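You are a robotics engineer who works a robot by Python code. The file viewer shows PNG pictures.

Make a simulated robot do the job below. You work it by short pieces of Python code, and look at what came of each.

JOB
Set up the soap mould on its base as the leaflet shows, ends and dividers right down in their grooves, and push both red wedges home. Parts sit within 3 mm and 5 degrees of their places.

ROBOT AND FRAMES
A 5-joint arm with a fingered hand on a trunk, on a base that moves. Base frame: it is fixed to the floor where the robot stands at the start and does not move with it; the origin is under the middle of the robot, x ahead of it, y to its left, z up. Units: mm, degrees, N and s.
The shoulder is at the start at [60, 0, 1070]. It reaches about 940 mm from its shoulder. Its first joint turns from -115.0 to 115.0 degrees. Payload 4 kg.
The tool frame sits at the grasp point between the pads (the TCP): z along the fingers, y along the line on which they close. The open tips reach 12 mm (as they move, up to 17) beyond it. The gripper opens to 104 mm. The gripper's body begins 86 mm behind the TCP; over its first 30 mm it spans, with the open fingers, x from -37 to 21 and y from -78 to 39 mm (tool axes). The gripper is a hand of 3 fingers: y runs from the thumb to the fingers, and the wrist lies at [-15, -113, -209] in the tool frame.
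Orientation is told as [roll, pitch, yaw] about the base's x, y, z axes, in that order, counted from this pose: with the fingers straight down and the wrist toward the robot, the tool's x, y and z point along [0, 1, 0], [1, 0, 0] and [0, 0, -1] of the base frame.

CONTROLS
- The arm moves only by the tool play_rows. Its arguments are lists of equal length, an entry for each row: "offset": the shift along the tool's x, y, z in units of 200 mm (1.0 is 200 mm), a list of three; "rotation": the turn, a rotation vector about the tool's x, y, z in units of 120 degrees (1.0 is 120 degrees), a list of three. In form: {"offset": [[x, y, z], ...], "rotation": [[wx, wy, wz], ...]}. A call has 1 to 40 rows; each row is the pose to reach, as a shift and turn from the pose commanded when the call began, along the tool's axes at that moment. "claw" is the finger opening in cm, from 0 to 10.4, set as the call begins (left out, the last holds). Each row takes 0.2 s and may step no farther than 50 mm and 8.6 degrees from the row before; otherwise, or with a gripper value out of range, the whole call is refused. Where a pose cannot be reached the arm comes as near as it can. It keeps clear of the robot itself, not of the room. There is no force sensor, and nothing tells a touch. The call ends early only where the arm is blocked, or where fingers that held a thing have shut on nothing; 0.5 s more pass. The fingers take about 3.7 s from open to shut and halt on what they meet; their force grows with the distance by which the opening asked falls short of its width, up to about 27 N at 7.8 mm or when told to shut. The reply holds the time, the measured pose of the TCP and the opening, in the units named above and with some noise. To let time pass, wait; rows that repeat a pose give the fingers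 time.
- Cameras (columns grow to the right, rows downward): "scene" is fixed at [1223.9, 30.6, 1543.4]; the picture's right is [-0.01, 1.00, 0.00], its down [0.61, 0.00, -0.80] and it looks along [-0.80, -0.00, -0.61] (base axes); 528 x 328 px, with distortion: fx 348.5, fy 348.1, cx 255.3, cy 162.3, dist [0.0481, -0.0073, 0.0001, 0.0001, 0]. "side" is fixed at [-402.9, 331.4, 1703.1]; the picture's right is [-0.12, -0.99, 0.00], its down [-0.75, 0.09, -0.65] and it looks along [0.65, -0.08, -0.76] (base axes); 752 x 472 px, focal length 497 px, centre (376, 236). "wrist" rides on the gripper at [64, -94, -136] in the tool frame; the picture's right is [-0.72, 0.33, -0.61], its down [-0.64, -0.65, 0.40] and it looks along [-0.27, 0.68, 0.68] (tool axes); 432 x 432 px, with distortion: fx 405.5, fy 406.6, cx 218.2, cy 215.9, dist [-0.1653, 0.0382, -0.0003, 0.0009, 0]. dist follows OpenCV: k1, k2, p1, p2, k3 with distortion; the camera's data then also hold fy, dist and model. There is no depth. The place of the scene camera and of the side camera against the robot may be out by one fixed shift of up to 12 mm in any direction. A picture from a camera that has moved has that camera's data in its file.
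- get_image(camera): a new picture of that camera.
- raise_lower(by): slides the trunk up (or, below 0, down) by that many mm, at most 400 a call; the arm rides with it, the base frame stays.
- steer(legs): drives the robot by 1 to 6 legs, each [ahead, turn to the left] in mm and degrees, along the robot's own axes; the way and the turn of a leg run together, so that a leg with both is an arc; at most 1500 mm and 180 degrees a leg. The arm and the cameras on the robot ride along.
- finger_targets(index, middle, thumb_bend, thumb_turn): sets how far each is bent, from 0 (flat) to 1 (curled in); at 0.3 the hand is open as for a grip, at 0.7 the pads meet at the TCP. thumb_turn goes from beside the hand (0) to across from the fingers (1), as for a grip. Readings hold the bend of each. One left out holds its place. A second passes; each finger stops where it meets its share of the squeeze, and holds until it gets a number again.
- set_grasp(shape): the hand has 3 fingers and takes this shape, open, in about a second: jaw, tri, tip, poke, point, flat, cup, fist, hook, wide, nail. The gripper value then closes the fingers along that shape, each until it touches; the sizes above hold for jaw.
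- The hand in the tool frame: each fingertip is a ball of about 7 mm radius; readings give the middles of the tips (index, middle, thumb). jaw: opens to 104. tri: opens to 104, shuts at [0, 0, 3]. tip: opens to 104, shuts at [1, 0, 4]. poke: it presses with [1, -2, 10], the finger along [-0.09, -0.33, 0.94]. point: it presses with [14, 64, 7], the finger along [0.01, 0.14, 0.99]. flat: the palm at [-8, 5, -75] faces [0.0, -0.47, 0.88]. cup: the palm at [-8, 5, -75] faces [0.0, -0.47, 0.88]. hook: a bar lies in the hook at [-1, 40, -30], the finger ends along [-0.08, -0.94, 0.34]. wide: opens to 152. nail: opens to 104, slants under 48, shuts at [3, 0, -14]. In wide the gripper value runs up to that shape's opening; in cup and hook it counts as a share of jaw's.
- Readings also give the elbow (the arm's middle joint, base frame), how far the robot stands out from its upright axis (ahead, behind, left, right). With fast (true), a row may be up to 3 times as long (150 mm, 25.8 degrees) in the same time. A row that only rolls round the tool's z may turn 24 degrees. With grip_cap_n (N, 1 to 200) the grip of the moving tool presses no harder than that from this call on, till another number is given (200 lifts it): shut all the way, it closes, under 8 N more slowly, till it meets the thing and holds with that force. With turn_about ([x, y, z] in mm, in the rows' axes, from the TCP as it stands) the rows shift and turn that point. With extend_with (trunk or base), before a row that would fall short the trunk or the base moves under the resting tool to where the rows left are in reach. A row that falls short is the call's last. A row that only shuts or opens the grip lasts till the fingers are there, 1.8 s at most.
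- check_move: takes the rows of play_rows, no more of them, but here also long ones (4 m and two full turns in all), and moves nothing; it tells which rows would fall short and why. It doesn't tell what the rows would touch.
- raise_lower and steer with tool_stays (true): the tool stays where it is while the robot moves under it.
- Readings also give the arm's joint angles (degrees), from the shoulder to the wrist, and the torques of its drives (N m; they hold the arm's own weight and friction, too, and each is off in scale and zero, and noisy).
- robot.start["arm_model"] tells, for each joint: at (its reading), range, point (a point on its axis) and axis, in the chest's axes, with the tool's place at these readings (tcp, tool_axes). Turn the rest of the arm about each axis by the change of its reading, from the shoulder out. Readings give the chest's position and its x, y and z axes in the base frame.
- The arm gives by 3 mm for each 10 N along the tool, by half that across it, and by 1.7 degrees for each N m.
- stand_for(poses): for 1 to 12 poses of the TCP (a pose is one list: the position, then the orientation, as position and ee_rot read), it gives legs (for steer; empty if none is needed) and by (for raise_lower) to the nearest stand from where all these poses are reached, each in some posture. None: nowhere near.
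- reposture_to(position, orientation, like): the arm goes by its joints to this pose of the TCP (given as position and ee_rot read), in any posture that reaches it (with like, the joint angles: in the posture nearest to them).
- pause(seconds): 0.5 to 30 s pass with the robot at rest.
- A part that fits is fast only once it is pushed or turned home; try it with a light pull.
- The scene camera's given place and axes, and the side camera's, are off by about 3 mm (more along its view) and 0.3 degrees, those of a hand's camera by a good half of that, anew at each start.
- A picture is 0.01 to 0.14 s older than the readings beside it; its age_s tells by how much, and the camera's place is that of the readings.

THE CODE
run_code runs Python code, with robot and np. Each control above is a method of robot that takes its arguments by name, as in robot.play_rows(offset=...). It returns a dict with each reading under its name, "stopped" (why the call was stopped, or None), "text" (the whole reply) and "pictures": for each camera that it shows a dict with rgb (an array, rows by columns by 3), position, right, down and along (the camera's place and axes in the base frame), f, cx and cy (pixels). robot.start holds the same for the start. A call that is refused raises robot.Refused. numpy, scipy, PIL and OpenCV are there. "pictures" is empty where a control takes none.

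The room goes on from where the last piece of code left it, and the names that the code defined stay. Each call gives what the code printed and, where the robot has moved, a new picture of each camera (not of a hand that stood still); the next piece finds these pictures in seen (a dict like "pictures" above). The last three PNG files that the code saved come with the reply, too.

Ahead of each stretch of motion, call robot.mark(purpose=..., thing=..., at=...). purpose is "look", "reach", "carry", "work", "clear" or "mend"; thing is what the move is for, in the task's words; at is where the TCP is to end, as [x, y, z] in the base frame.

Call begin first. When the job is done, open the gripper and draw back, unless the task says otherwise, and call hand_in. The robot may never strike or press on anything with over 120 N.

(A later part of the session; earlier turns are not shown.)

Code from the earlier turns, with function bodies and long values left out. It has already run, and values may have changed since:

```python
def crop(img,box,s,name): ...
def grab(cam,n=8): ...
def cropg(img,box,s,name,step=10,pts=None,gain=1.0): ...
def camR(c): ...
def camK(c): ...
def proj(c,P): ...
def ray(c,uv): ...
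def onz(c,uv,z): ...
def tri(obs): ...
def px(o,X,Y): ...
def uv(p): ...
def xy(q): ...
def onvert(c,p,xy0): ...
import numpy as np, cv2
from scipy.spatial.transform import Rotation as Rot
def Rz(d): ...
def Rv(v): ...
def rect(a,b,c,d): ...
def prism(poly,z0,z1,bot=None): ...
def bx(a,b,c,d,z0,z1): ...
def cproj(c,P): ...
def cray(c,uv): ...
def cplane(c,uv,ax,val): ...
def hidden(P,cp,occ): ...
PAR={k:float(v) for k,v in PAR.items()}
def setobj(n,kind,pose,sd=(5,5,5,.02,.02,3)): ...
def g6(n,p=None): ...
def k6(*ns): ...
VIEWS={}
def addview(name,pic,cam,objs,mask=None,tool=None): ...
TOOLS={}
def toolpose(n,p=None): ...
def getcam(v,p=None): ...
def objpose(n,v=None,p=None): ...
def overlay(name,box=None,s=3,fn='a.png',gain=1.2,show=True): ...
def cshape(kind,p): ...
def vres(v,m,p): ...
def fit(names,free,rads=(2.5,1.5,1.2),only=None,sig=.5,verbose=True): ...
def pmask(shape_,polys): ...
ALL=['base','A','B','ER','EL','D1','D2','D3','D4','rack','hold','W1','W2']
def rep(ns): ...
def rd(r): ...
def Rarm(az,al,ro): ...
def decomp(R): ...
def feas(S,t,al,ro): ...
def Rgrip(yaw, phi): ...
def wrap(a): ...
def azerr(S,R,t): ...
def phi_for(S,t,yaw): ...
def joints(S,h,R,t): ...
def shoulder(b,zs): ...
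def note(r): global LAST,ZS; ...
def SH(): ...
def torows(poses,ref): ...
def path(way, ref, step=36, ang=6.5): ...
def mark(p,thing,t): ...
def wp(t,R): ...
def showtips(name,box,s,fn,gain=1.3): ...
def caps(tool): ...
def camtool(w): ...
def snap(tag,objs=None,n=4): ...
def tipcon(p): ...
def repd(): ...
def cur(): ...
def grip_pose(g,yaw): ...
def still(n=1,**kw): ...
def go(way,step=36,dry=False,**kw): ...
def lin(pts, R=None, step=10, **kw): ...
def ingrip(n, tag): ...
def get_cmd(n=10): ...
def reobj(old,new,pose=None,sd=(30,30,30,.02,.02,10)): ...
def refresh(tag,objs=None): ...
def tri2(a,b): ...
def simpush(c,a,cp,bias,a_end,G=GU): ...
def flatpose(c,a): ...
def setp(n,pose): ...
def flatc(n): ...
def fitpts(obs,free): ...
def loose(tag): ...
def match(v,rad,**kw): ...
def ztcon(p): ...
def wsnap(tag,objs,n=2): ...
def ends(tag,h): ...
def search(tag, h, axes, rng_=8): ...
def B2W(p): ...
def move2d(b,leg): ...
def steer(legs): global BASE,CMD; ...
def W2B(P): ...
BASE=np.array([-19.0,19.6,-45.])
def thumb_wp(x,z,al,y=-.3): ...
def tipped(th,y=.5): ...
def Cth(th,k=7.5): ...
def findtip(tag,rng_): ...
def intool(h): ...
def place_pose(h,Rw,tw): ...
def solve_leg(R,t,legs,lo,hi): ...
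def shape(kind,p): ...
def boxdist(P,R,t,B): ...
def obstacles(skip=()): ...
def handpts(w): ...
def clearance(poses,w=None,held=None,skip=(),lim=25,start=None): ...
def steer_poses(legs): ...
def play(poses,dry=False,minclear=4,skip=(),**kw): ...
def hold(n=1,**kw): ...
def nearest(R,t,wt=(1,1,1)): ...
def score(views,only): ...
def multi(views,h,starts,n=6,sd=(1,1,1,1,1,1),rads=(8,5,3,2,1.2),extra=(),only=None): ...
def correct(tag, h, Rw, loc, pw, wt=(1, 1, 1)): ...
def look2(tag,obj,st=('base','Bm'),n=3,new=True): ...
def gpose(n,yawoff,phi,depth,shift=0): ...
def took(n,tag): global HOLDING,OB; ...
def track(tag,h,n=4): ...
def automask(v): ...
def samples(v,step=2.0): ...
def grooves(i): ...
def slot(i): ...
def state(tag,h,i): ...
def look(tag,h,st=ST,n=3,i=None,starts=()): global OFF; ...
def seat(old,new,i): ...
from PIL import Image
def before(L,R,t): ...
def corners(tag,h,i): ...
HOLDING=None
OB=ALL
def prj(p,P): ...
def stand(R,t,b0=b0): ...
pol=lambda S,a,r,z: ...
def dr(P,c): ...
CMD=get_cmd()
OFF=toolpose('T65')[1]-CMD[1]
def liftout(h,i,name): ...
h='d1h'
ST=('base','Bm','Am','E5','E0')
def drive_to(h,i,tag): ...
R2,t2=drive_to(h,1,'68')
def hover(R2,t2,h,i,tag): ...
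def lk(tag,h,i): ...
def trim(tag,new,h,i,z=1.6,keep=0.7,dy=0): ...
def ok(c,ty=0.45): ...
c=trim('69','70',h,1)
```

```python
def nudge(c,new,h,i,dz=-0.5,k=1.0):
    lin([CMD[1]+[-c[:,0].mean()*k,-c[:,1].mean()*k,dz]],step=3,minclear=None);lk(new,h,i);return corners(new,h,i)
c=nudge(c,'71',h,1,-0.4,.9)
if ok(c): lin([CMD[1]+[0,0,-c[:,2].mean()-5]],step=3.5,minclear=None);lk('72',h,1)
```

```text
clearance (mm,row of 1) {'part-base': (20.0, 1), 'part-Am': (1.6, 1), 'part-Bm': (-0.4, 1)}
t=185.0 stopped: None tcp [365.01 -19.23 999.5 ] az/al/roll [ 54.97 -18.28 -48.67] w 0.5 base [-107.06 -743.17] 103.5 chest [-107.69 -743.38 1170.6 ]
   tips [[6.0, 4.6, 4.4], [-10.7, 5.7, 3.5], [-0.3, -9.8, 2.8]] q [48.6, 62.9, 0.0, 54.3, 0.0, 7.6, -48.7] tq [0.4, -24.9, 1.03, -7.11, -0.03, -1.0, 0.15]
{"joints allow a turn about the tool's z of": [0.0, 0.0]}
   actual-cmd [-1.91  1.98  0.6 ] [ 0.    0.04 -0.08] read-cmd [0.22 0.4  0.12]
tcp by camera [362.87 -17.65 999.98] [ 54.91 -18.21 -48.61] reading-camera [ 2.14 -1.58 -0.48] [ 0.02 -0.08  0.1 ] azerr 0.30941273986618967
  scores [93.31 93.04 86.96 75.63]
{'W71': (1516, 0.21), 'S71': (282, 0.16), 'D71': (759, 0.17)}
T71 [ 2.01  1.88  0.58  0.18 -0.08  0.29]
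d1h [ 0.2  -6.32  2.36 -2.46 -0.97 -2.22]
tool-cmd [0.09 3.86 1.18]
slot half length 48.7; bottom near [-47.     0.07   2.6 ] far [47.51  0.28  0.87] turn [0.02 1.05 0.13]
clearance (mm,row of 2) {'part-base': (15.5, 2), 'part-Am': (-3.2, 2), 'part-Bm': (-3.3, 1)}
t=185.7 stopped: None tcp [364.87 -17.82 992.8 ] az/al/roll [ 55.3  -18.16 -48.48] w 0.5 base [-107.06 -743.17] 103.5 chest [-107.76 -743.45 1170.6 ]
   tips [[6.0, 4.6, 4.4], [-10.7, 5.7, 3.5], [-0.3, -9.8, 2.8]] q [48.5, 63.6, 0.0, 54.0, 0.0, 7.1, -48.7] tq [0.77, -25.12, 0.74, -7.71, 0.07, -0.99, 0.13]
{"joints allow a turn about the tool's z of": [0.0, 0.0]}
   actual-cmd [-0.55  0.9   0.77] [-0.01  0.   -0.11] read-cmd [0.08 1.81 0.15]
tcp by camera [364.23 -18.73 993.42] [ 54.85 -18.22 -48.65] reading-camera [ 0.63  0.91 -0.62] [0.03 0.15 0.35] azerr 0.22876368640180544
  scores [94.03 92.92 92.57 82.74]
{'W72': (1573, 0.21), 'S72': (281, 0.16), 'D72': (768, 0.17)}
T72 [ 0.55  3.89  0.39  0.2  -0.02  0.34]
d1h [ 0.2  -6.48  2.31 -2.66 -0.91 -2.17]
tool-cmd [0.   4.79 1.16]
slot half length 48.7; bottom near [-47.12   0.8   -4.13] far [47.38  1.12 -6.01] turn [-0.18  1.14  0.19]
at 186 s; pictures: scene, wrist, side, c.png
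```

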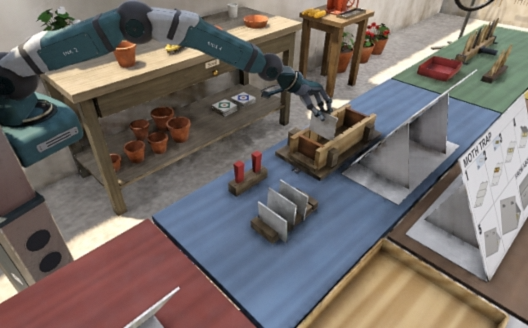

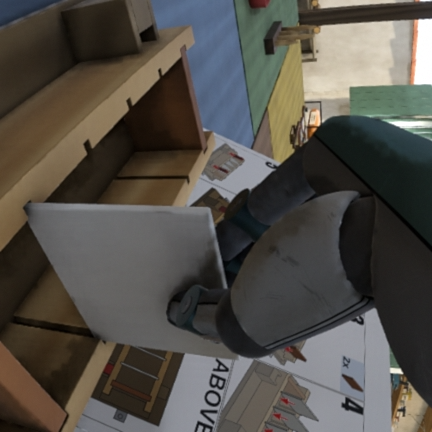

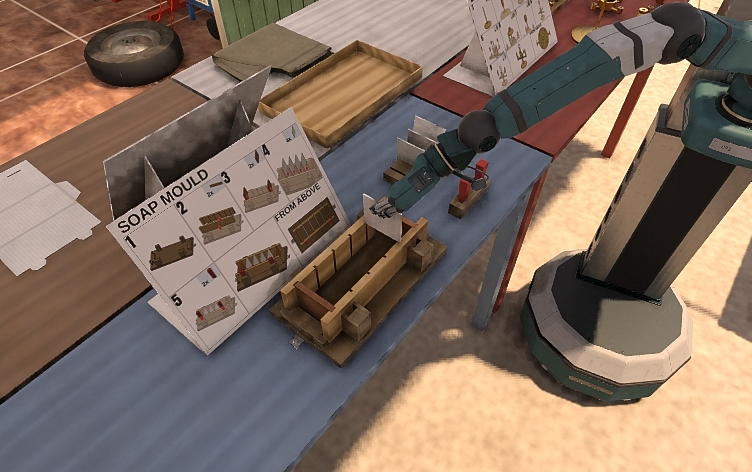

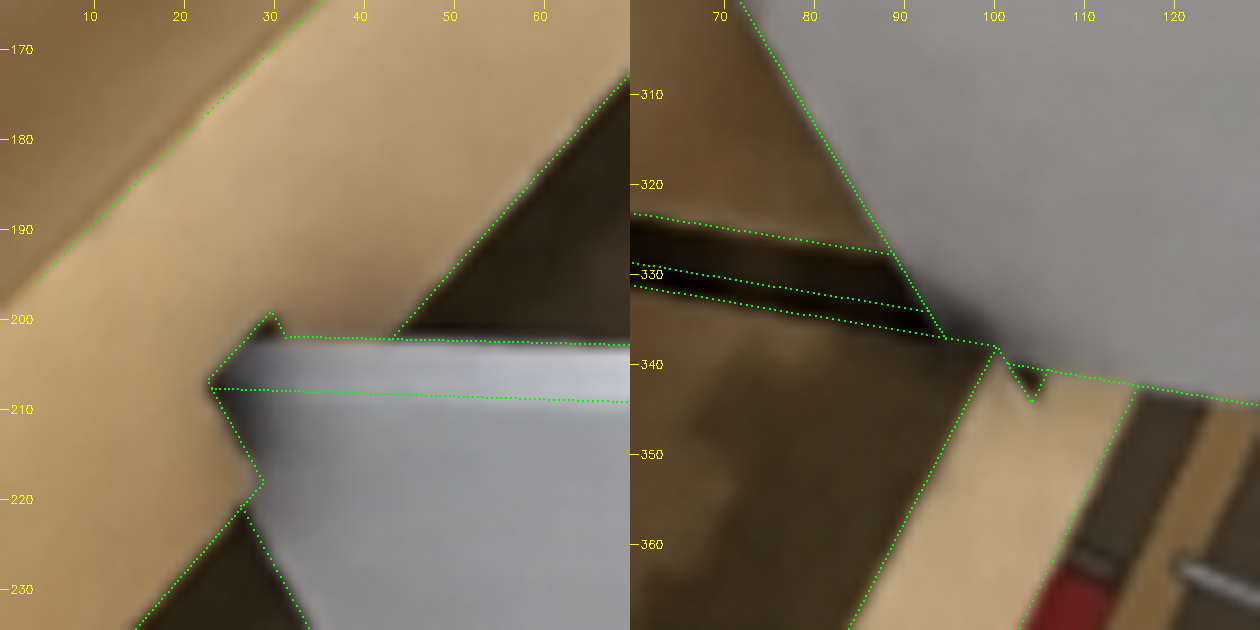

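```python
def sink(tag,n1,n2,h,i):
    Rs,ps,Ls=slot(i);Ro,to=objpose(h,VIEWS['W'+tag]);top=(to+Ro@[0,0,70]-ps)@Rs;c=corners(tag,h,i);print('grip point off',top)
    lin([CMD[1]+[-top[0]*.8,-(top[1]-.2)*.9,-32-c[:,2].mean()]],step=8,minclear=None);look(n1,h,st=ST,i=i);c=corners(n1,h,i)
    if c[:,2].max()>-29: overlay('W'+n1,None,2,'/tmp/a.png',1.5);return False
    lin([CMD[1]+[0,0,-(70+c[:,2].mean())+5],CMD[1]+[0,0,-(70+c[:,2].mean())-0.8]],step=9,minclear=None);look(n2,h,st=ST,i=i)
    overlay('W'+n2,None,2,'/tmp/a.png',1.5);return True
sink('72','73','74',h,1)
```

```text
grip point off [ 1.52  1.18 64.91]
clearance (mm,row of 4) {'part-base': (12.5, 4), 'part-Am': (-4.3, 4), 'part-Bm': (-4.0, 3)}
t=186.7 stopped: None tcp [363.95 -20.58 964.6 ] az/al/roll [ 54.99 -18.14 -48.65] w 0.5 base [-107.06 -743.17] 103.5 chest [-107.76 -743.45 1170.6 ]
   tips [[6.0, 4.6, 4.4], [-10.7, 5.7, 3.5], [-0.3, -9.8, 2.8]] q [48.5, 65.9, 0.0, 54.3, 0.0, 4.6, -48.7] tq [0.94, -25.64, 1.15, -7.31, 0.04, -0.97, 0.19]
{"joints allow a turn about the tool's z of": [0.0, 0.0]}
   actual-cmd [-2.22  1.38 -0.3 ] [-0.04  0.03 -0.09] read-cmd [ 0.38 -0.06 -1.12]
tcp by camera [361.34 -19.14 965.42] [ 54.88 -18.18 -48.64] reading-camera [ 2.6  -1.44 -0.82] [-0.04  0.02  0.12] azerr 0.3862082482593223
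  scores [64.89 64.74 45.84 45.44]
{'W73': (1559, 0.22), 'S73': (278, 0.16), 'D73': (756, 0.17)}
T73 [ 2.87  2.67  1.88  0.18 -0.02  0.32]
d1h [-0.12 -6.01  2.37 -2.12 -0.83 -1.89]
tool-cmd [0.65 4.05 1.57]
slot half length 48.7; bottom near [-48.07  -0.66 -30.47] far [ 46.43   0.11 -32.52] turn [0.32 1.25 0.46]
clearance (mm,row of 5) {'hand-Am': (9.6, 5), 'hand-E0': (15.6, 5), 'part-base': (-2.9, 5), 'part-Am': (-4.2, 4), 'part-Bm': (-3.9, 5), 'part-table': (14.5, 5)}
t=188.1 stopped: None tcp [364.23 -19.16 927.7 ] az/al/roll [ 55.03 -18.2  -48.75] w 0.5 base [-107.06 -743.17] 103.5 chest [-108.05 -743.73 1170.7 ]
   tips [[4.1, 4.6, 3.8], [-10.7, 5.7, 3.5], [0.1, -8.6, 1.7]] q [48.5, 70.0, 0.0, 52.9, 0.0, 1.9, -48.7] tq [1.2, -24.36, 1.27, -6.58, 0.04, -0.58, 0.12]
{"joints allow a turn about the tool's z of": [0.0, 0.0]}
   actual-cmd [-2.25  1.01  0.99] [ 0.07 -0.01 -0.06] read-cmd [0.67 1.35 1.29]
tcp by camera [361.32 -19.51 927.41] [ 54.94 -18.29 -48.6 ] reading-camera [2.91 0.34 0.29] [-0.15 -0.04  0.18] azerr 0.29395911862920343
  scores [39.41 24.22 14.5  11.44]
{'W74': (1477, 0.4), 'S74': (282, 0.16), 'D74': (753, 0.17)}
T74 [1.15 2.76 1.49 0.02 0.08 0.17]
d1h [ 3.56 -4.27  1.64 -2.16 -2.21 -2.66]
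tool-cmd [-1.1   3.77  2.48]
slot half length 48.7; bottom near [-46.32   1.67 -70.72] far [ 48.2    0.93 -70.64] turn [ 0.25 -0.05 -0.45]
at 188 s; pictures: scene, wrist, side, a.png
```

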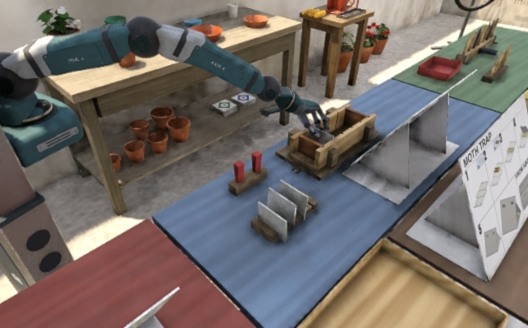

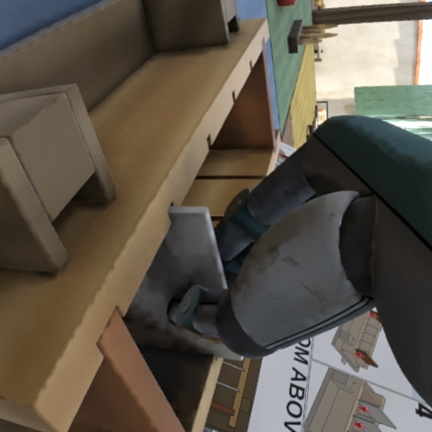

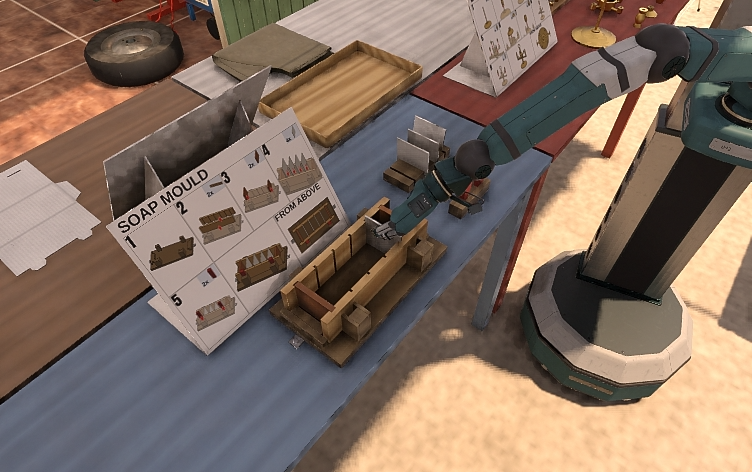

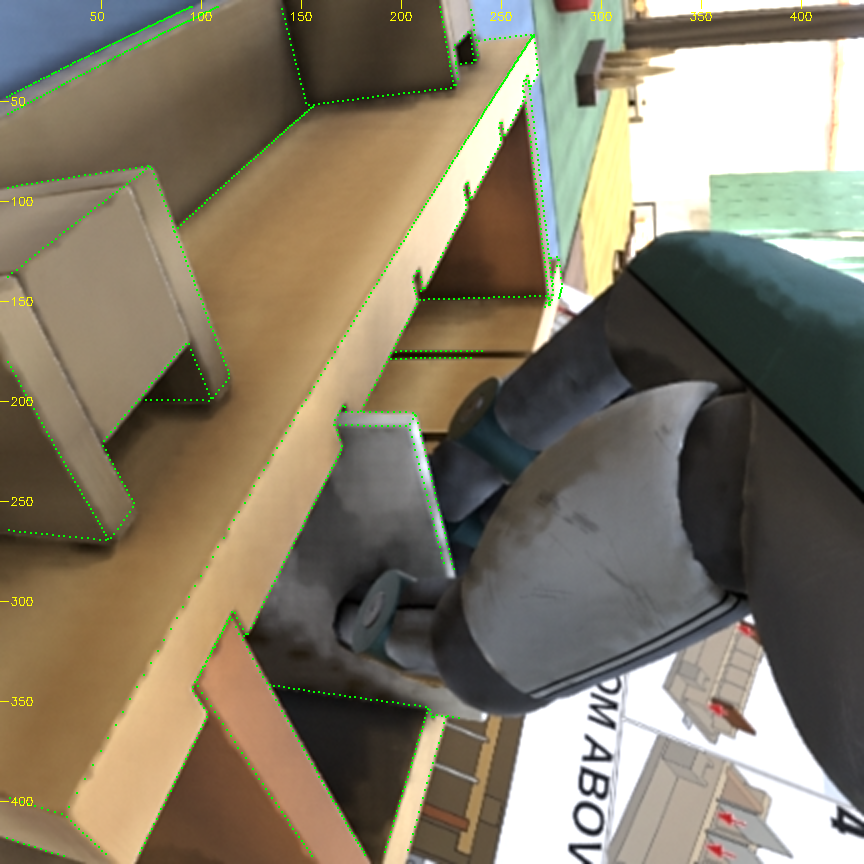

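```python
NM={1:'first',2:'second',3:'third',4:'fourth'}
def release_next(i,tag):
    global HOLDING,OB,ST,OFF
    seat('d%d'%i,'P%d'%i,i);HOLDING=None;OB=ALL;n='d%d'%(i+1)
    R,t,g=gpose(n,90,-40,14);t=t-OFF
    L=solve_leg(R,t,lambda d:[[d,0]],-800,0);R1,t1=before(L,R,t+[0,0,54]);print(t1)
    mark('clear',NM[i]+' divider',t1)
    hold(claw=1.8);t0=CMD[1]
    poses=[(CMD[0],t0+[0,0,z]) for z in (10,28)]
    poses+=path([wp(t0*.85+t1*.15+[0,0,40],R1),wp(t1,R1)],poses[-1],36)
    play(poses,minclear=None)
    look(tag+'a',None,st=ST);fit([k+tag+'a' for k in 'WSD'],k6('P%d'%i),rads=(2,1.5,1.2),only=['P%d'%i]);rep(['P%d'%i])
    cl=clearance(steer_poses(L),lim=40);assert all(v[0]>10 for v in cl.values())
    print('line distance',np.cross([np.cos(np.radians(BASE[2])),np.sin(np.radians(BASE[2])),0],[228-BASE[0],-640-BASE[1],0])[2])
    mark('reach',NM[i+1]+' divider',t);steer(L);measure(i+1,tag)
def measure(i,tag):
    global OFF
    snap(tag);loose(tag);Tn='T'+tag;setp(Tn,[*(CMD[1]+[0,3.3,1.2]-TOOLS[Tn][1]),0,0,0]);ds=['d%d'%k for k in range(i,min(i+2,5))]
    fit(['W'+tag],k6(Tn),rads=(3,2,1.2),only=['base','Bm','E0',ds[0]])
    fit(['W'+tag,'D'+tag,'S'+tag,'D74','S74'],k6(Tn)+[f'{d}.{a}' for d in ds for a in 'xyac'],rads=(3,2,1.5,1.2),only=['base','Bm','E0']+ds)
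    rep([Tn]+ds);OFF=toolpose(Tn)[1]-CMD[1];print('OFF',OFF);overlay('W'+tag,None,2,'/tmp/a.png',1.2)
OFF=np.array([0,3.5,1.3])
release_next(1,'75')
```

```text
legs [[-212.14010919176528, 0]] base [ -57.74 -949.11  103.56] joints [ 54.09  69.93  53.6    4.19 -54.35 653.08]
[422.5  -78.88 971.63]
t=189.2 stopped: None tcp [362.46 -20.08 927.2 ] az/al/roll [ 54.99 -18.14 -48.65] w 17.8 base [-107.06 -743.17] 103.5 chest [-107.83 -743.52 1170.6 ]
   tips [[5.8, 16.0, 3.5], [-10.9, 16.0, 4.1], [-0.5, -17.3, 2.7]] q [48.5, 70.0, 0.0, 52.8, 0.0, 1.9, -48.6] tq [0.82, -25.29, 1.38, -6.99, -0.05, -0.93, 0.15]
{"joints allow a turn about the tool's z of": [0.0, 0.0]}
   actual-cmd [-2.03  1.83  0.12] [ 0.08 -0.02  0.02] read-cmd [-1.1   0.43  0.79]
clearance (mm,row of 7) {'hand-Am': (13.8, 1), 'hand-E0': (13.4, 1), 'hand-P1': (4.9, 1)}
t=191.0 stopped: None tcp [423.63 -77.99 971.5 ] az/al/roll [ 49.59 -15.22 -54.26] w 17.7 base [-107.06 -743.17] 103.5 chest [-107.83 -743.66 1170.6 ]
   tips [[5.8, 16.0, 3.5], [-10.9, 16.0, 4.1], [-0.5, -17.3, 2.7]] q [54.0, 64.4, 0.0, 55.0, 0.0, 8.4, -54.4] tq [0.7, -24.42, 1.3, -7.18, 0.01, -0.81, 0.13]
{"joints allow a turn about the tool's z of": [0.0, 0.0]}
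   actual-cmd [-1.59  0.6  -0.44] [-0.01 -0.08 -0.13] read-cmd [ 1.13  0.89 -0.13]
tcp by camera [420.91 -78.28 971.2 ] [ 49.29 -15.33 -54.43] reading-camera [2.72 0.29 0.3 ] [0.01 0.18 0.19] azerr 0.36655309486201304
{'W75a': (879, 0.25), 'S75a': (273, 0.17), 'D75a': (787, 0.17)}
T75a [2.15 4.36 0.77 0.25 0.14 0.35]
tool-cmd [0.56 4.95 0.34]
{'W75a': (177, 0.13)}
P1 [364.1  -18.33 857.52   0.04   0.13   0.48]
base centre to nearest table leg 355 end tcp [ 472.24 -285.11  971.63]
clearance (mm,row of 6) {'hand-Bm': (28.8, 1), 'hand-E0': (30.5, 1), 'hand-d2': (29.1, 6), 'hand-d3': (37.5, 6)}
line distance -350.25204019744575
t=192.7 stopped: None tcp [ 472.98 -283.05  970.6 ] az/al/roll [ 49.38 -15.19 -54.61] w 17.7 base [ -60.1  -949.36] 103.3 chest [ -59.61 -948.58 1169.6 ]
   tips [[5.8, 16.0, 3.5], [-10.9, 16.0, 4.1], [-0.5, -17.3, 2.7]] q [54.0, 64.5, 0.0, 54.9, 0.0, 8.4, -54.4] tq [1.91, -24.73, 1.68, -7.65, -0.09, -0.73, 0.1]
planned [ -57.74 -949.11  103.56] by cmd [ -57.29 -948.85   -0.13] 103.66908689790492 [-0.06 -0.06] by chest [ -59.61 -948.58 1169.6 ] 103.5478915352108
azerr -0.24030548643867178
tcp by camera [ 470.87 -282.12  969.57] [ 49.46 -15.26 -54.4 ] reading-camera [ 2.12 -0.94  1.03] [-0.16 -0.09  0.05] azerr 0.11979219171718114
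{'W75': (587, 0.23)}
{'W75': (762, 0.23), 'D75': (615, 0.15), 'S75': (214, 0.17), 'D74': (584, 0.16), 'S74': (255, 0.16)}
T75 [ 1.27 -0.19  3.44  0.06 -0.05 -0.04]
d2 [ 474.31 -286.09  846.37   -2.38    0.     -0.17]
d3 [ 473.88 -329.49  846.38   -1.23    0.     -0.25]
OFF [-0.7   2.66  1.51]
at 193 s; pictures: scene, wrist, side, a.png
```

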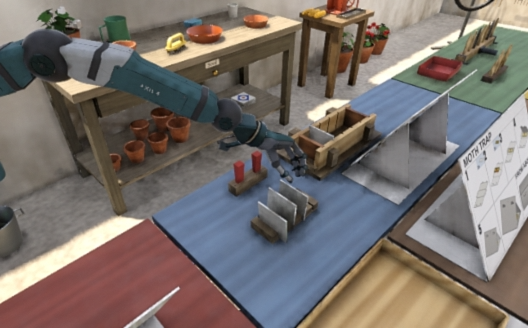

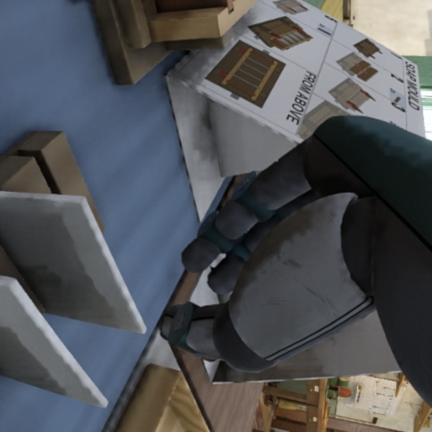

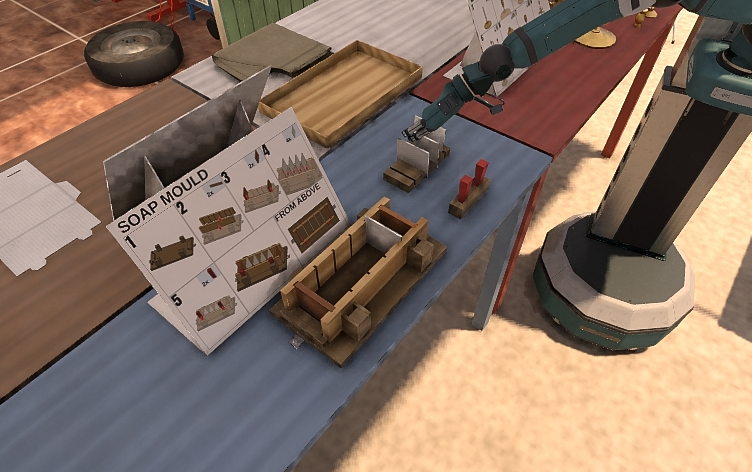

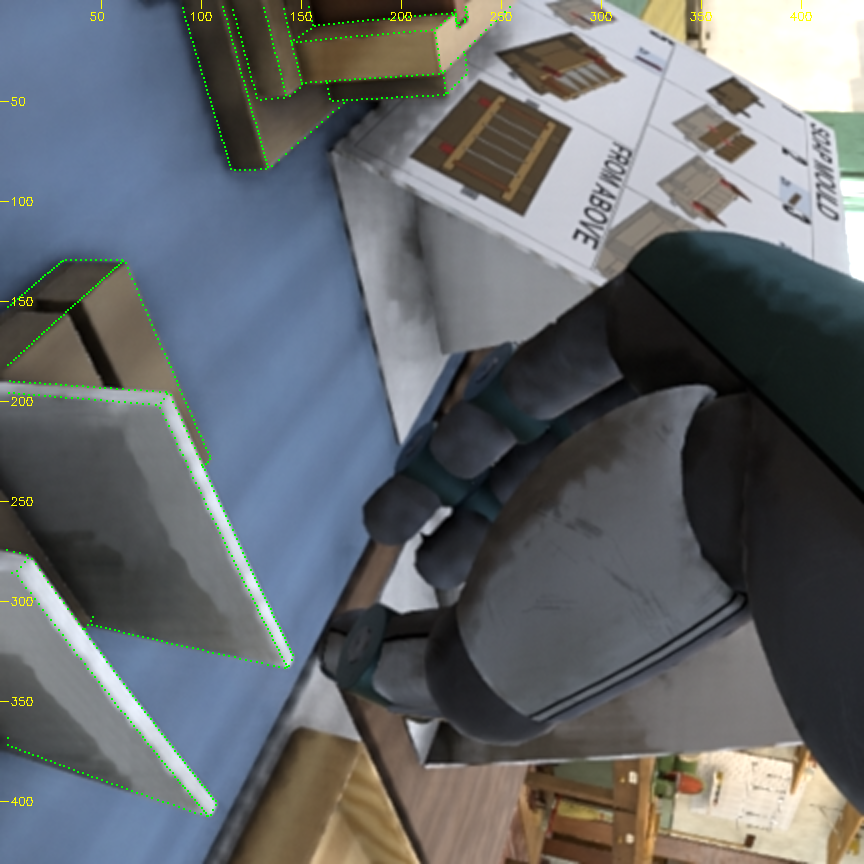

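```python
def pick(i,tag,dy=1.2):
    global h
    n='d%d'%i;R,t,g=gpose(n,90,-40,14,0);cy=PAR[n+'.y']-np.sin(np.radians(PAR[n+'.a']))*10;g[1]=cy+dy
    R,t=grip_pose(g-OFF,PAR[n+'.c']+90);mark('reach',NM[i]+' divider',t)
    cl=clearance([(R,t+OFF)],w=18,start=(R,t+OFF+[0,0,30]));assert all(v[0]>1.5 for v in cl.values())
    lin([t+[0,0,28],t],R=R,step=14,skip=(n,),minclear=None)
    hold(claw=0.0,grip_cap_n=8);took(n,tag);h=n+'h'
pick(2,'76')
if abs(g6(h)[3:]).max()<4.5:
    liftout(h,2,'second divider');look('77',h,st=ST+('P1','d3','d4'),i=2,starts=([0,-5,2,-1.6,-1,-3],));overlay('W77',None,2,'/tmp/a.png')
else: overlay('W76',None,2,'/tmp/a.png')
```

```text
phi -40.10943086745643 tcp [ 472.78 -285.42  917.44] joints [ 54.24  70.01  53.3    4.33 -54.46 653.73]
clearance (mm,row of 1) {'hand-d2': (6.1, 1), 'hand-d3': (6.6, 1)}
clearance (mm,row of 4) {'hand-d3': (3.6, 4)}
t=193.9 stopped: None tcp [ 471.85 -285.18  918.2 ] az/al/roll [ 49.59 -15.2  -54.43] w 17.7 base [ -60.25 -949.22] 103.3 chest [ -57.7  -949.79 1170.5 ]
   tips [[5.8, 16.0, 3.5], [-10.9, 16.0, 4.1], [-0.5, -17.3, 2.7]] q [54.0, 70.1, 0.0, 53.2, 0.0, 4.5, -54.4] tq [0.7, -24.48, 1.17, -7.26, 0.01, -0.8, 0.1]
{"joints allow a turn about the tool's z of": [0.0, 0.0]}
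   actual-cmd [-2.7   1.04 -0.7 ] [-0.02  0.04  0.08] read-cmd [-0.92  0.25  0.76]
t=195.4 stopped: None tcp [ 471.85 -284.89  918.4 ] az/al/roll [ 49.64 -15.28 -54.35] w 0.4 base [ -60.17 -949.29] 103.3 chest [ -57.77 -949.86 1170.4 ]
   tips [[6.0, 4.8, 4.0], [-11.8, 4.4, 3.6], [0.2, -8.9, 3.0]] q [54.0, 70.1, 0.0, 53.2, 0.0, 4.5, -54.4] tq [1.24, -25.11, 1.38, -6.78, 0.0, -0.89, 0.1]
{"joints allow a turn about the tool's z of": [0.0, 0.0]}
   actual-cmd [-2.74  1.28 -0.5 ] [0.02 0.03 0.07] read-cmd [-0.92  0.53  0.96]
   [56.76] [-2.29 -2.63  1.08  0.25 -0.38 -0.68]
   [37.84] [-2.07 -3.24 -1.31 -2.71  2.39 -1.82]
   [37.69] [-2.18 -3.29 -1.1  -2.62  2.32 -1.75]
legs [[352.88179187931917, 0]] base [-142.27 -605.52  103.55] joints [ 53.87  55.08  68.19   4.38 -54.46 616.57]
[ 448.21 -306.26 1033.22]
clearance (mm,row of 10) {'hand-d3': (11.4, 1), 'part-table': (10.2, 1)}
t=197.9 stopped: None tcp [ 448.09 -306.25 1032.7 ] az/al/roll [ 49.84 -15.29 -54.17] w 0.0 base [ -60.17 -949.29] 103.3 chest [ -57.77 -949.86 1170.4 ]
   tips [[6.0, 4.8, 4.0], [-10.8, 6.3, 4.3], [0.2, -8.9, 3.0]] q [53.7, 52.3, 0.0, 67.7, 0.0, 7.7, -54.2] tq [1.31, -23.99, 1.65, -7.21, 0.05, -0.92, 0.19]
{"joints allow a turn about the tool's z of": [0.0, 0.0]}
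   actual-cmd [-2.54  1.03 -3.2 ] [ 0.15  0.17 -0.15] read-cmd [-0.11  0.01 -0.52]
tcp by camera [ 445.67 -305.22 1030.02] [ 49.69 -15.36 -54.17] reading-camera [ 2.42 -1.02  2.68] [-0.05  0.04  0.15] azerr 0.2008025295035054
  scores [101.56  82.12  78.99  77.68  74.82  62.36  49.96]
{'W77': (885, 0.25), 'S77': (288, 0.17), 'D77': (834, 0.16)}
T77 [ 1.85  2.21  4.32  0.02 -0.18  0.08]
d2h [ 0.99 -3.8   0.65 -1.35  0.32  0.5 ]
tool-cmd [-0.69  3.24  1.12]
slot half length 48.8; bottom near [  37.49 -344.03   34.47] far [ 132.01 -343.47   33.95] turn [-3.58  0.3   0.35]
at 198 s; pictures: scene, wrist, side, a.png
```

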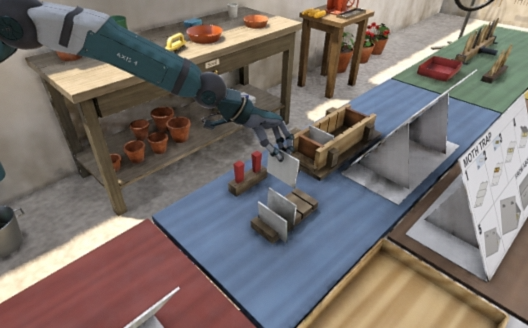

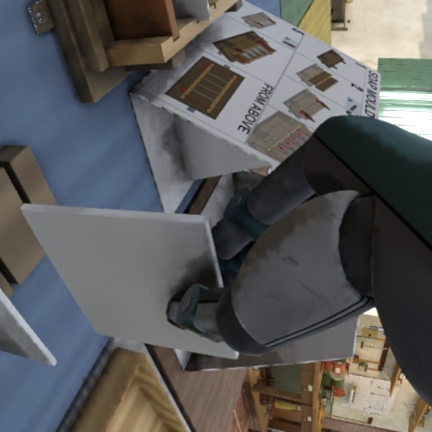

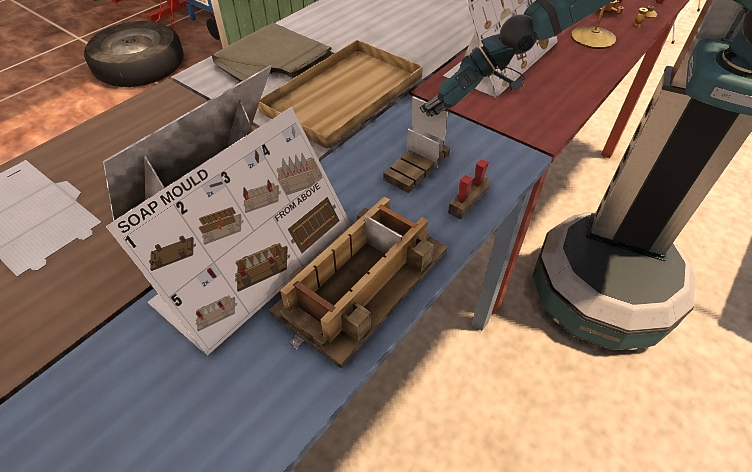

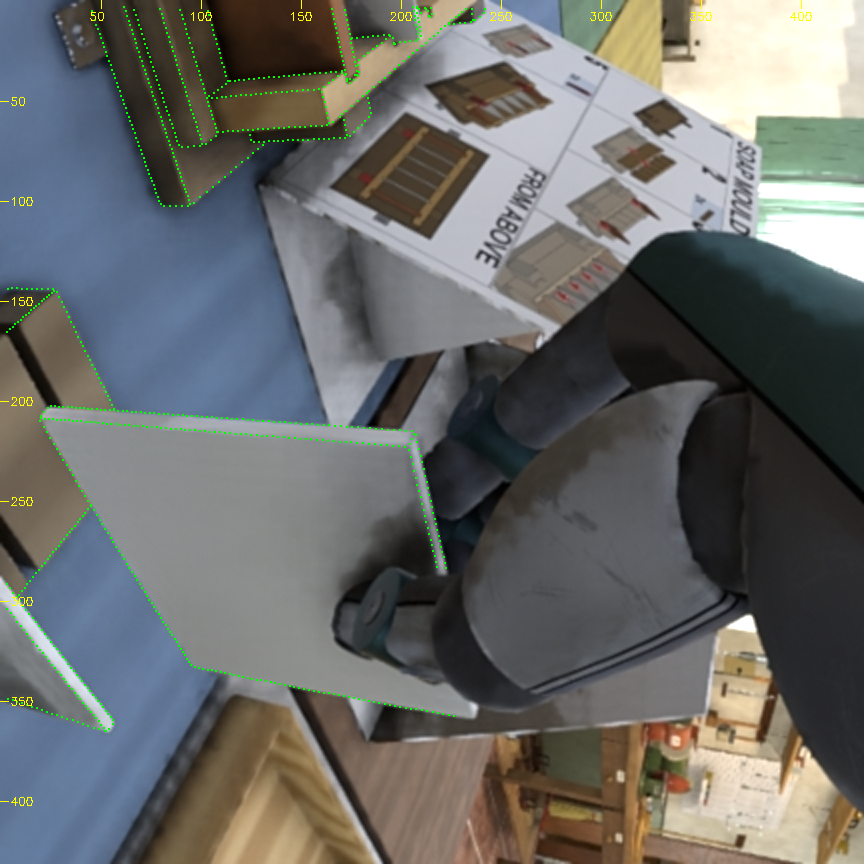

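```python
ST=('base','Bm','Am','E5','E0','P1')
R2,t2=drive_to(h,2,'78')
Ro,to=objpose(h,VIEWS['W78']);w=np.degrees(Rot.from_matrix(slot(2)[0].T@R2@CMD[0].T@Ro).as_rotvec());print(w)
if abs(w).max()<1.8: hover(R2,t2,h,2,'79')
```

```text
legs [[331.2012181510961, 0]] base [-137.2  -626.6   103.55] joints [ 52.71  55.55  68.62   0.41 -51.77 615.35]
base centre to nearest table leg 352 end tcp [ 370.62   15.73 1033.22]
clearance (mm,row of 9) {'part-Am': (33.6, 9), 'part-Bm': (32.7, 9), 'part-E0': (33.3, 7), 'part-P1': (19.8, 9), 'part-d3': (35.2, 1)}
line distance -351.8944482659134
t=200.5 stopped: None tcp [ 369.96   17.39 1033.  ] az/al/roll [ 49.84 -15.29 -54.17] w 1.3 base [-136.26 -627.84] 103.2 chest [-135.62 -626.92 1170.3 ]
   tips [[6.0, 4.8, 4.0], [-10.8, 6.3, 4.3], [0.2, -9.2, 2.0]] q [53.7, 52.4, 0.0, 67.6, 0.0, 7.8, -54.2] tq [0.74, -23.34, 1.5, -6.87, -0.04, -0.98, 0.17]
planned [-137.2  -626.6   103.55] by cmd [-137.36 -624.48   -0.26] 103.55546027267454 [0.04 0.19] by chest [-135.62 -626.92 1170.3 ] 103.54001410963285
azerr 0.06877787501866806
tcp by camera [ 369.68   19.3  1033.39] [ 49.81 -15.36 -54.13] reading-camera [ 0.28 -1.91 -0.39] [-0.07  0.01  0.06] azerr 0.21616876605244784
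  scores [95.59 95.47 95.41 65.28]
{'W78': (1260, 0.2), 'S78': (277, 0.15), 'D78': (781, 0.17)}
T78 [ 0.36  3.08  0.19  0.09 -0.1   0.16]
d2h [ 0.28 -6.09  1.1  -3.07  0.31 -1.25]
tool-cmd [-0.51  4.61  0.63]
slot half length 48.8; bottom near [-39.65 -19.21  34.22] far [ 54.85 -21.25  33.72] turn [-5.21  0.36 -1.22]
   azerr -3.055372851353127
   residual turn [-1.8  -2.11 -0.14] shift [-10.73  15.95 -29.98]
[-1.81 -2.11 -0.14]
at 201 s; pictures: scene, wrist, side, a.png
```

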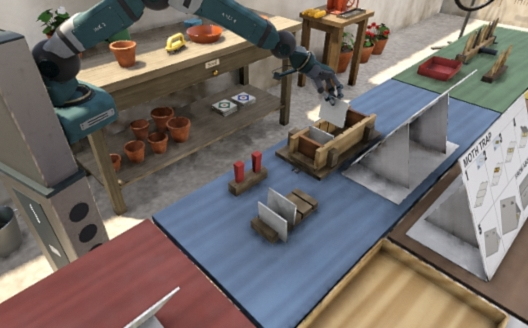

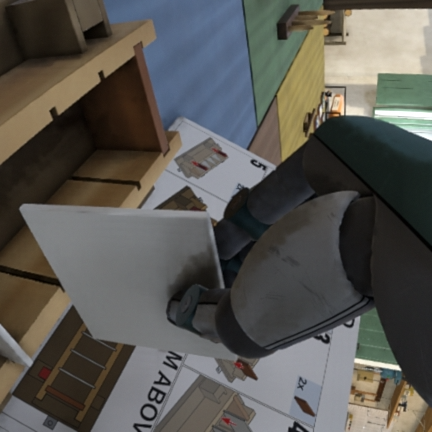

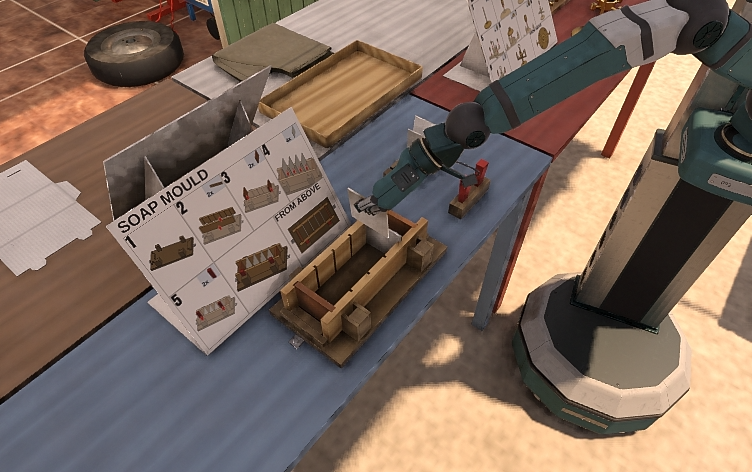

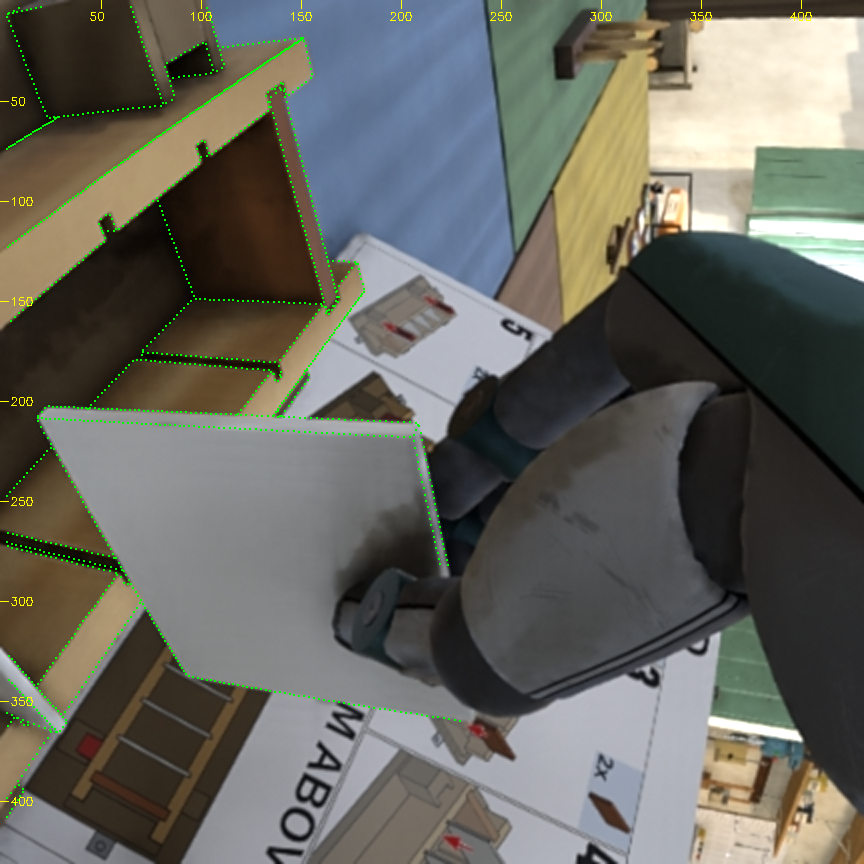

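```python
hover(R2,t2+[0,0,0.5],h,2,'79');c=corners('79',h,2)
```

```text
clearance (mm,row of 6) {'part-Am': (1.9, 6), 'part-Bm': (5.2, 6)}
t=202.2 stopped: None tcp [ 360.2    35.78 1004.7 ] az/al/roll [ 51.19 -19.36 -53.8 ] w 1.3 base [-136.19 -627.91] 103.2 chest [-135.69 -626.71 1170.3 ]
   tips [[6.0, 4.8, 4.0], [-10.8, 6.3, 4.3], [0.2, -9.2, 2.0]] q [52.4, 55.0, 0.0, 70.0, 0.0, -1.4, -53.8] tq [0.57, -23.95, 1.11, -7.67, -0.02, -0.87, 0.2]
{"joints allow a turn about the tool's z of": [0.0, 0.0]}
   actual-cmd [-2.14  2.15 -0.55] [ 0.15  0.06 -0.18] read-cmd [0.38 2.06 1.22]
tcp by camera [ 357.68   35.87 1002.93] [ 51.11 -19.51 -53.74] reading-camera [ 2.52 -0.09  1.77] [-0.15  0.05  0.11] azerr 0.3870162262051622
  scores [87.14 85.64 85.57 85.42]
{'W79': (1488, 0.23), 'S79': (272, 0.15), 'D79': (747, 0.17)}
T79 [ 1.96  3.03  1.73  0.07 -0.08  0.27]
d2h [ 0.22 -6.3   1.23 -3.1   0.2  -1.41]
tool-cmd [-0.17  5.18  1.18]
slot half length 48.8; bottom near [-46.91   0.64   3.15] far [47.55  0.18  6.7 ] turn [-1.83 -2.15 -0.31]
at 202 s; pictures: scene, wrist, side, c.png
```

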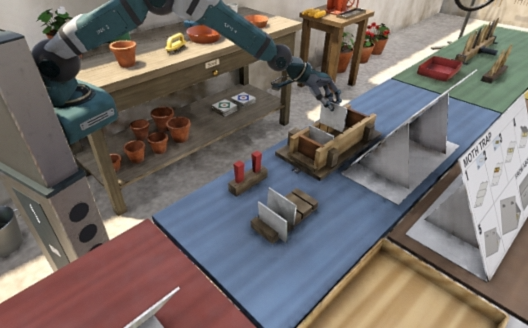

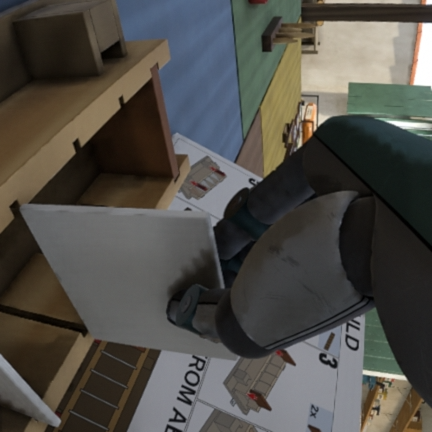

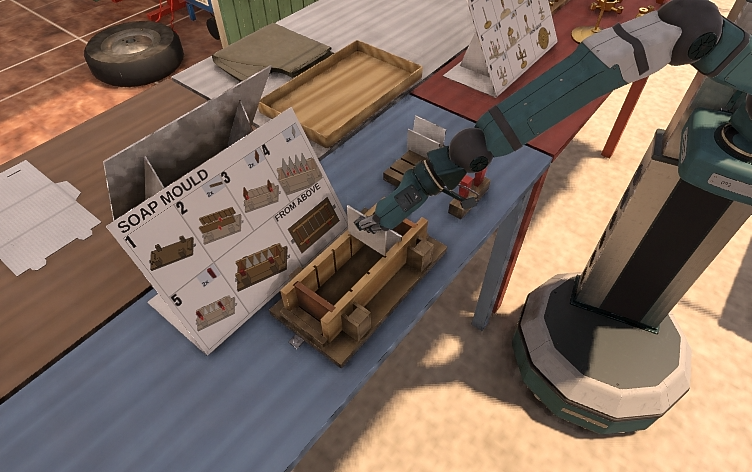

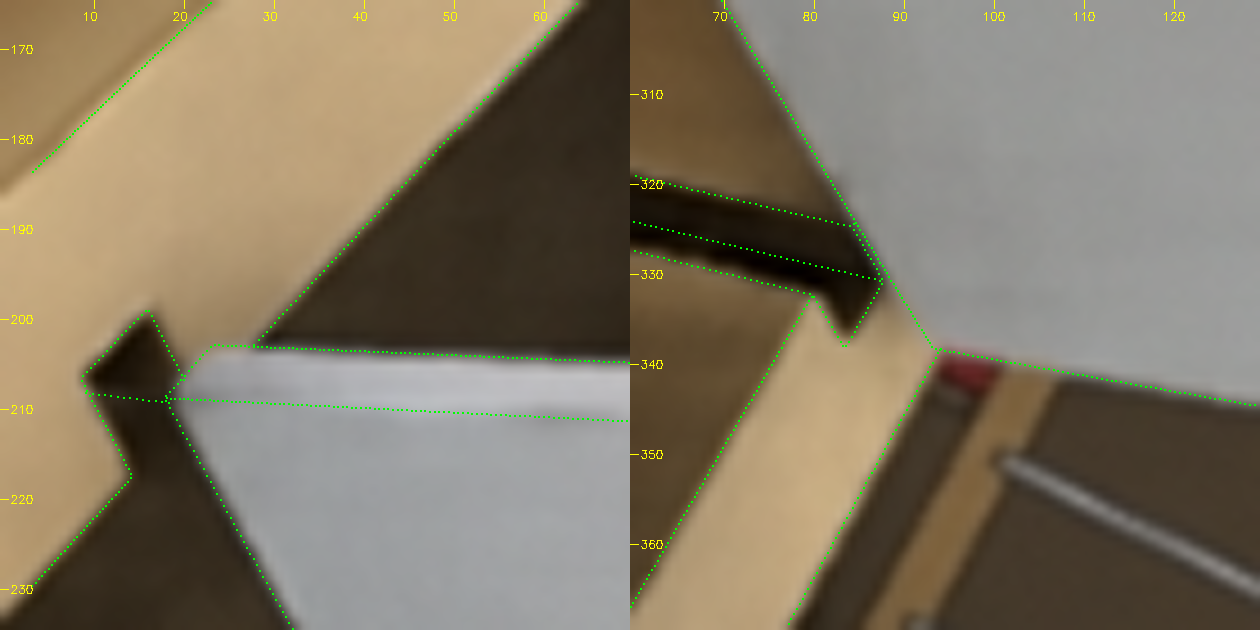

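```python
def ok(c): return -0.5<c[0,1]<0.55 and -0.35<c[1,1]<0.7 and abs(c[:,0].mean())<0.9
c=nudge(c,'80',h,2,-2.0,1.0)
if ok(c):
    lin([CMD[1]+[0,-0.1,-c[:,2].mean()-6]],step=3.5,minclear=None);lk('81',h,2)
```

```text
clearance (mm,row of 1) {'part-Am': (-0.0, 1), 'part-Bm': (3.4, 1)}
t=202.6 stopped: None tcp [ 359.78   33.52 1002.7 ] az/al/roll [ 51.03 -19.43 -53.89] w 1.3 base [-136.19 -627.91] 103.2 chest [-135.69 -626.71 1170.3 ]
   tips [[6.0, 4.8, 4.0], [-10.8, 6.3, 4.3], [0.2, -9.2, 2.0]] q [52.4, 55.0, 0.0, 70.2, 0.0, -1.7, -53.8] tq [0.38, -23.56, 1.6, -7.32, -0.12, -1.17, 0.11]
{"joints allow a turn about the tool's z of": [0.0, 0.0]}
   actual-cmd [-1.35  3.76  1.16] [ 0.23  0.06 -0.09] read-cmd [0.28 0.21 1.22]
tcp by camera [ 358.15   37.07 1002.64] [ 51.23 -19.56 -53.67] reading-camera [ 1.62 -3.55  0.06] [-0.22 -0.06 -0.08] azerr 0.25960958361133635
  scores [90.65 85.07 84.68 71.65]
{'W80': (1509, 0.21), 'S80': (272, 0.14), 'D80': (743, 0.16)}
T80 [ 1.03  1.52  0.97  0.04 -0.09  0.2 ]
d2h [ 0.37 -6.22  1.14 -3.16  0.2  -1.43]
tool-cmd [-0.32  5.28  2.13]
slot half length 48.8; bottom near [-47.23   0.47   2.01] far [47.23  0.01  5.56] turn [-1.85 -2.15 -0.31]
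clearance (mm,row of 3) {'part-Am': (-4.2, 2), 'part-Bm': (-4.8, 3)}
t=203.5 stopped: None tcp [359.56  33.87 991.6 ] az/al/roll [ 51.19 -19.36 -53.8 ] w 1.3 base [-136.19 -627.91] 103.2 chest [-135.62 -626.64 1170.3 ]
   tips [[6.0, 4.8, 4.0], [-10.8, 6.3, 4.3], [0.2, -9.2, 2.0]] q [52.4, 56.1, 0.0, 70.0, 0.0, -2.5, -53.8] tq [0.71, -23.8, 0.64, -6.89, -0.07, -0.98, 0.1]
{"joints allow a turn about the tool's z of": [0.0, 0.0]}
   actual-cmd [-1.91  3.21  0.64] [ 0.19  0.04 -0.2 ] read-cmd [ 0.06  0.66 -0.09]
tcp by camera [357.59  36.42 992.33] [ 51.1  -19.55 -53.72] reading-camera [ 1.97 -2.55 -0.73] [-0.19  0.06  0.14] azerr 0.4410994931934056
  scores [86.53 86.44 83.41 69.39]
{'W81': (1534, 0.22), 'S81': (271, 0.17), 'D81': (750, 0.16)}
T81 [ 1.74  2.4   1.27 -0.05 -0.04  0.27]
d2h [ 0.39 -6.06  1.07 -3.09  0.26 -1.35]
tool-cmd [-0.17  5.6   1.91]
slot half length 48.8; bottom near [-47.1    0.66  -7.97] far [47.36  0.28 -4.57] turn [-1.91 -2.06 -0.26]
at 204 s; pictures: scene, wrist, side, c.png
```

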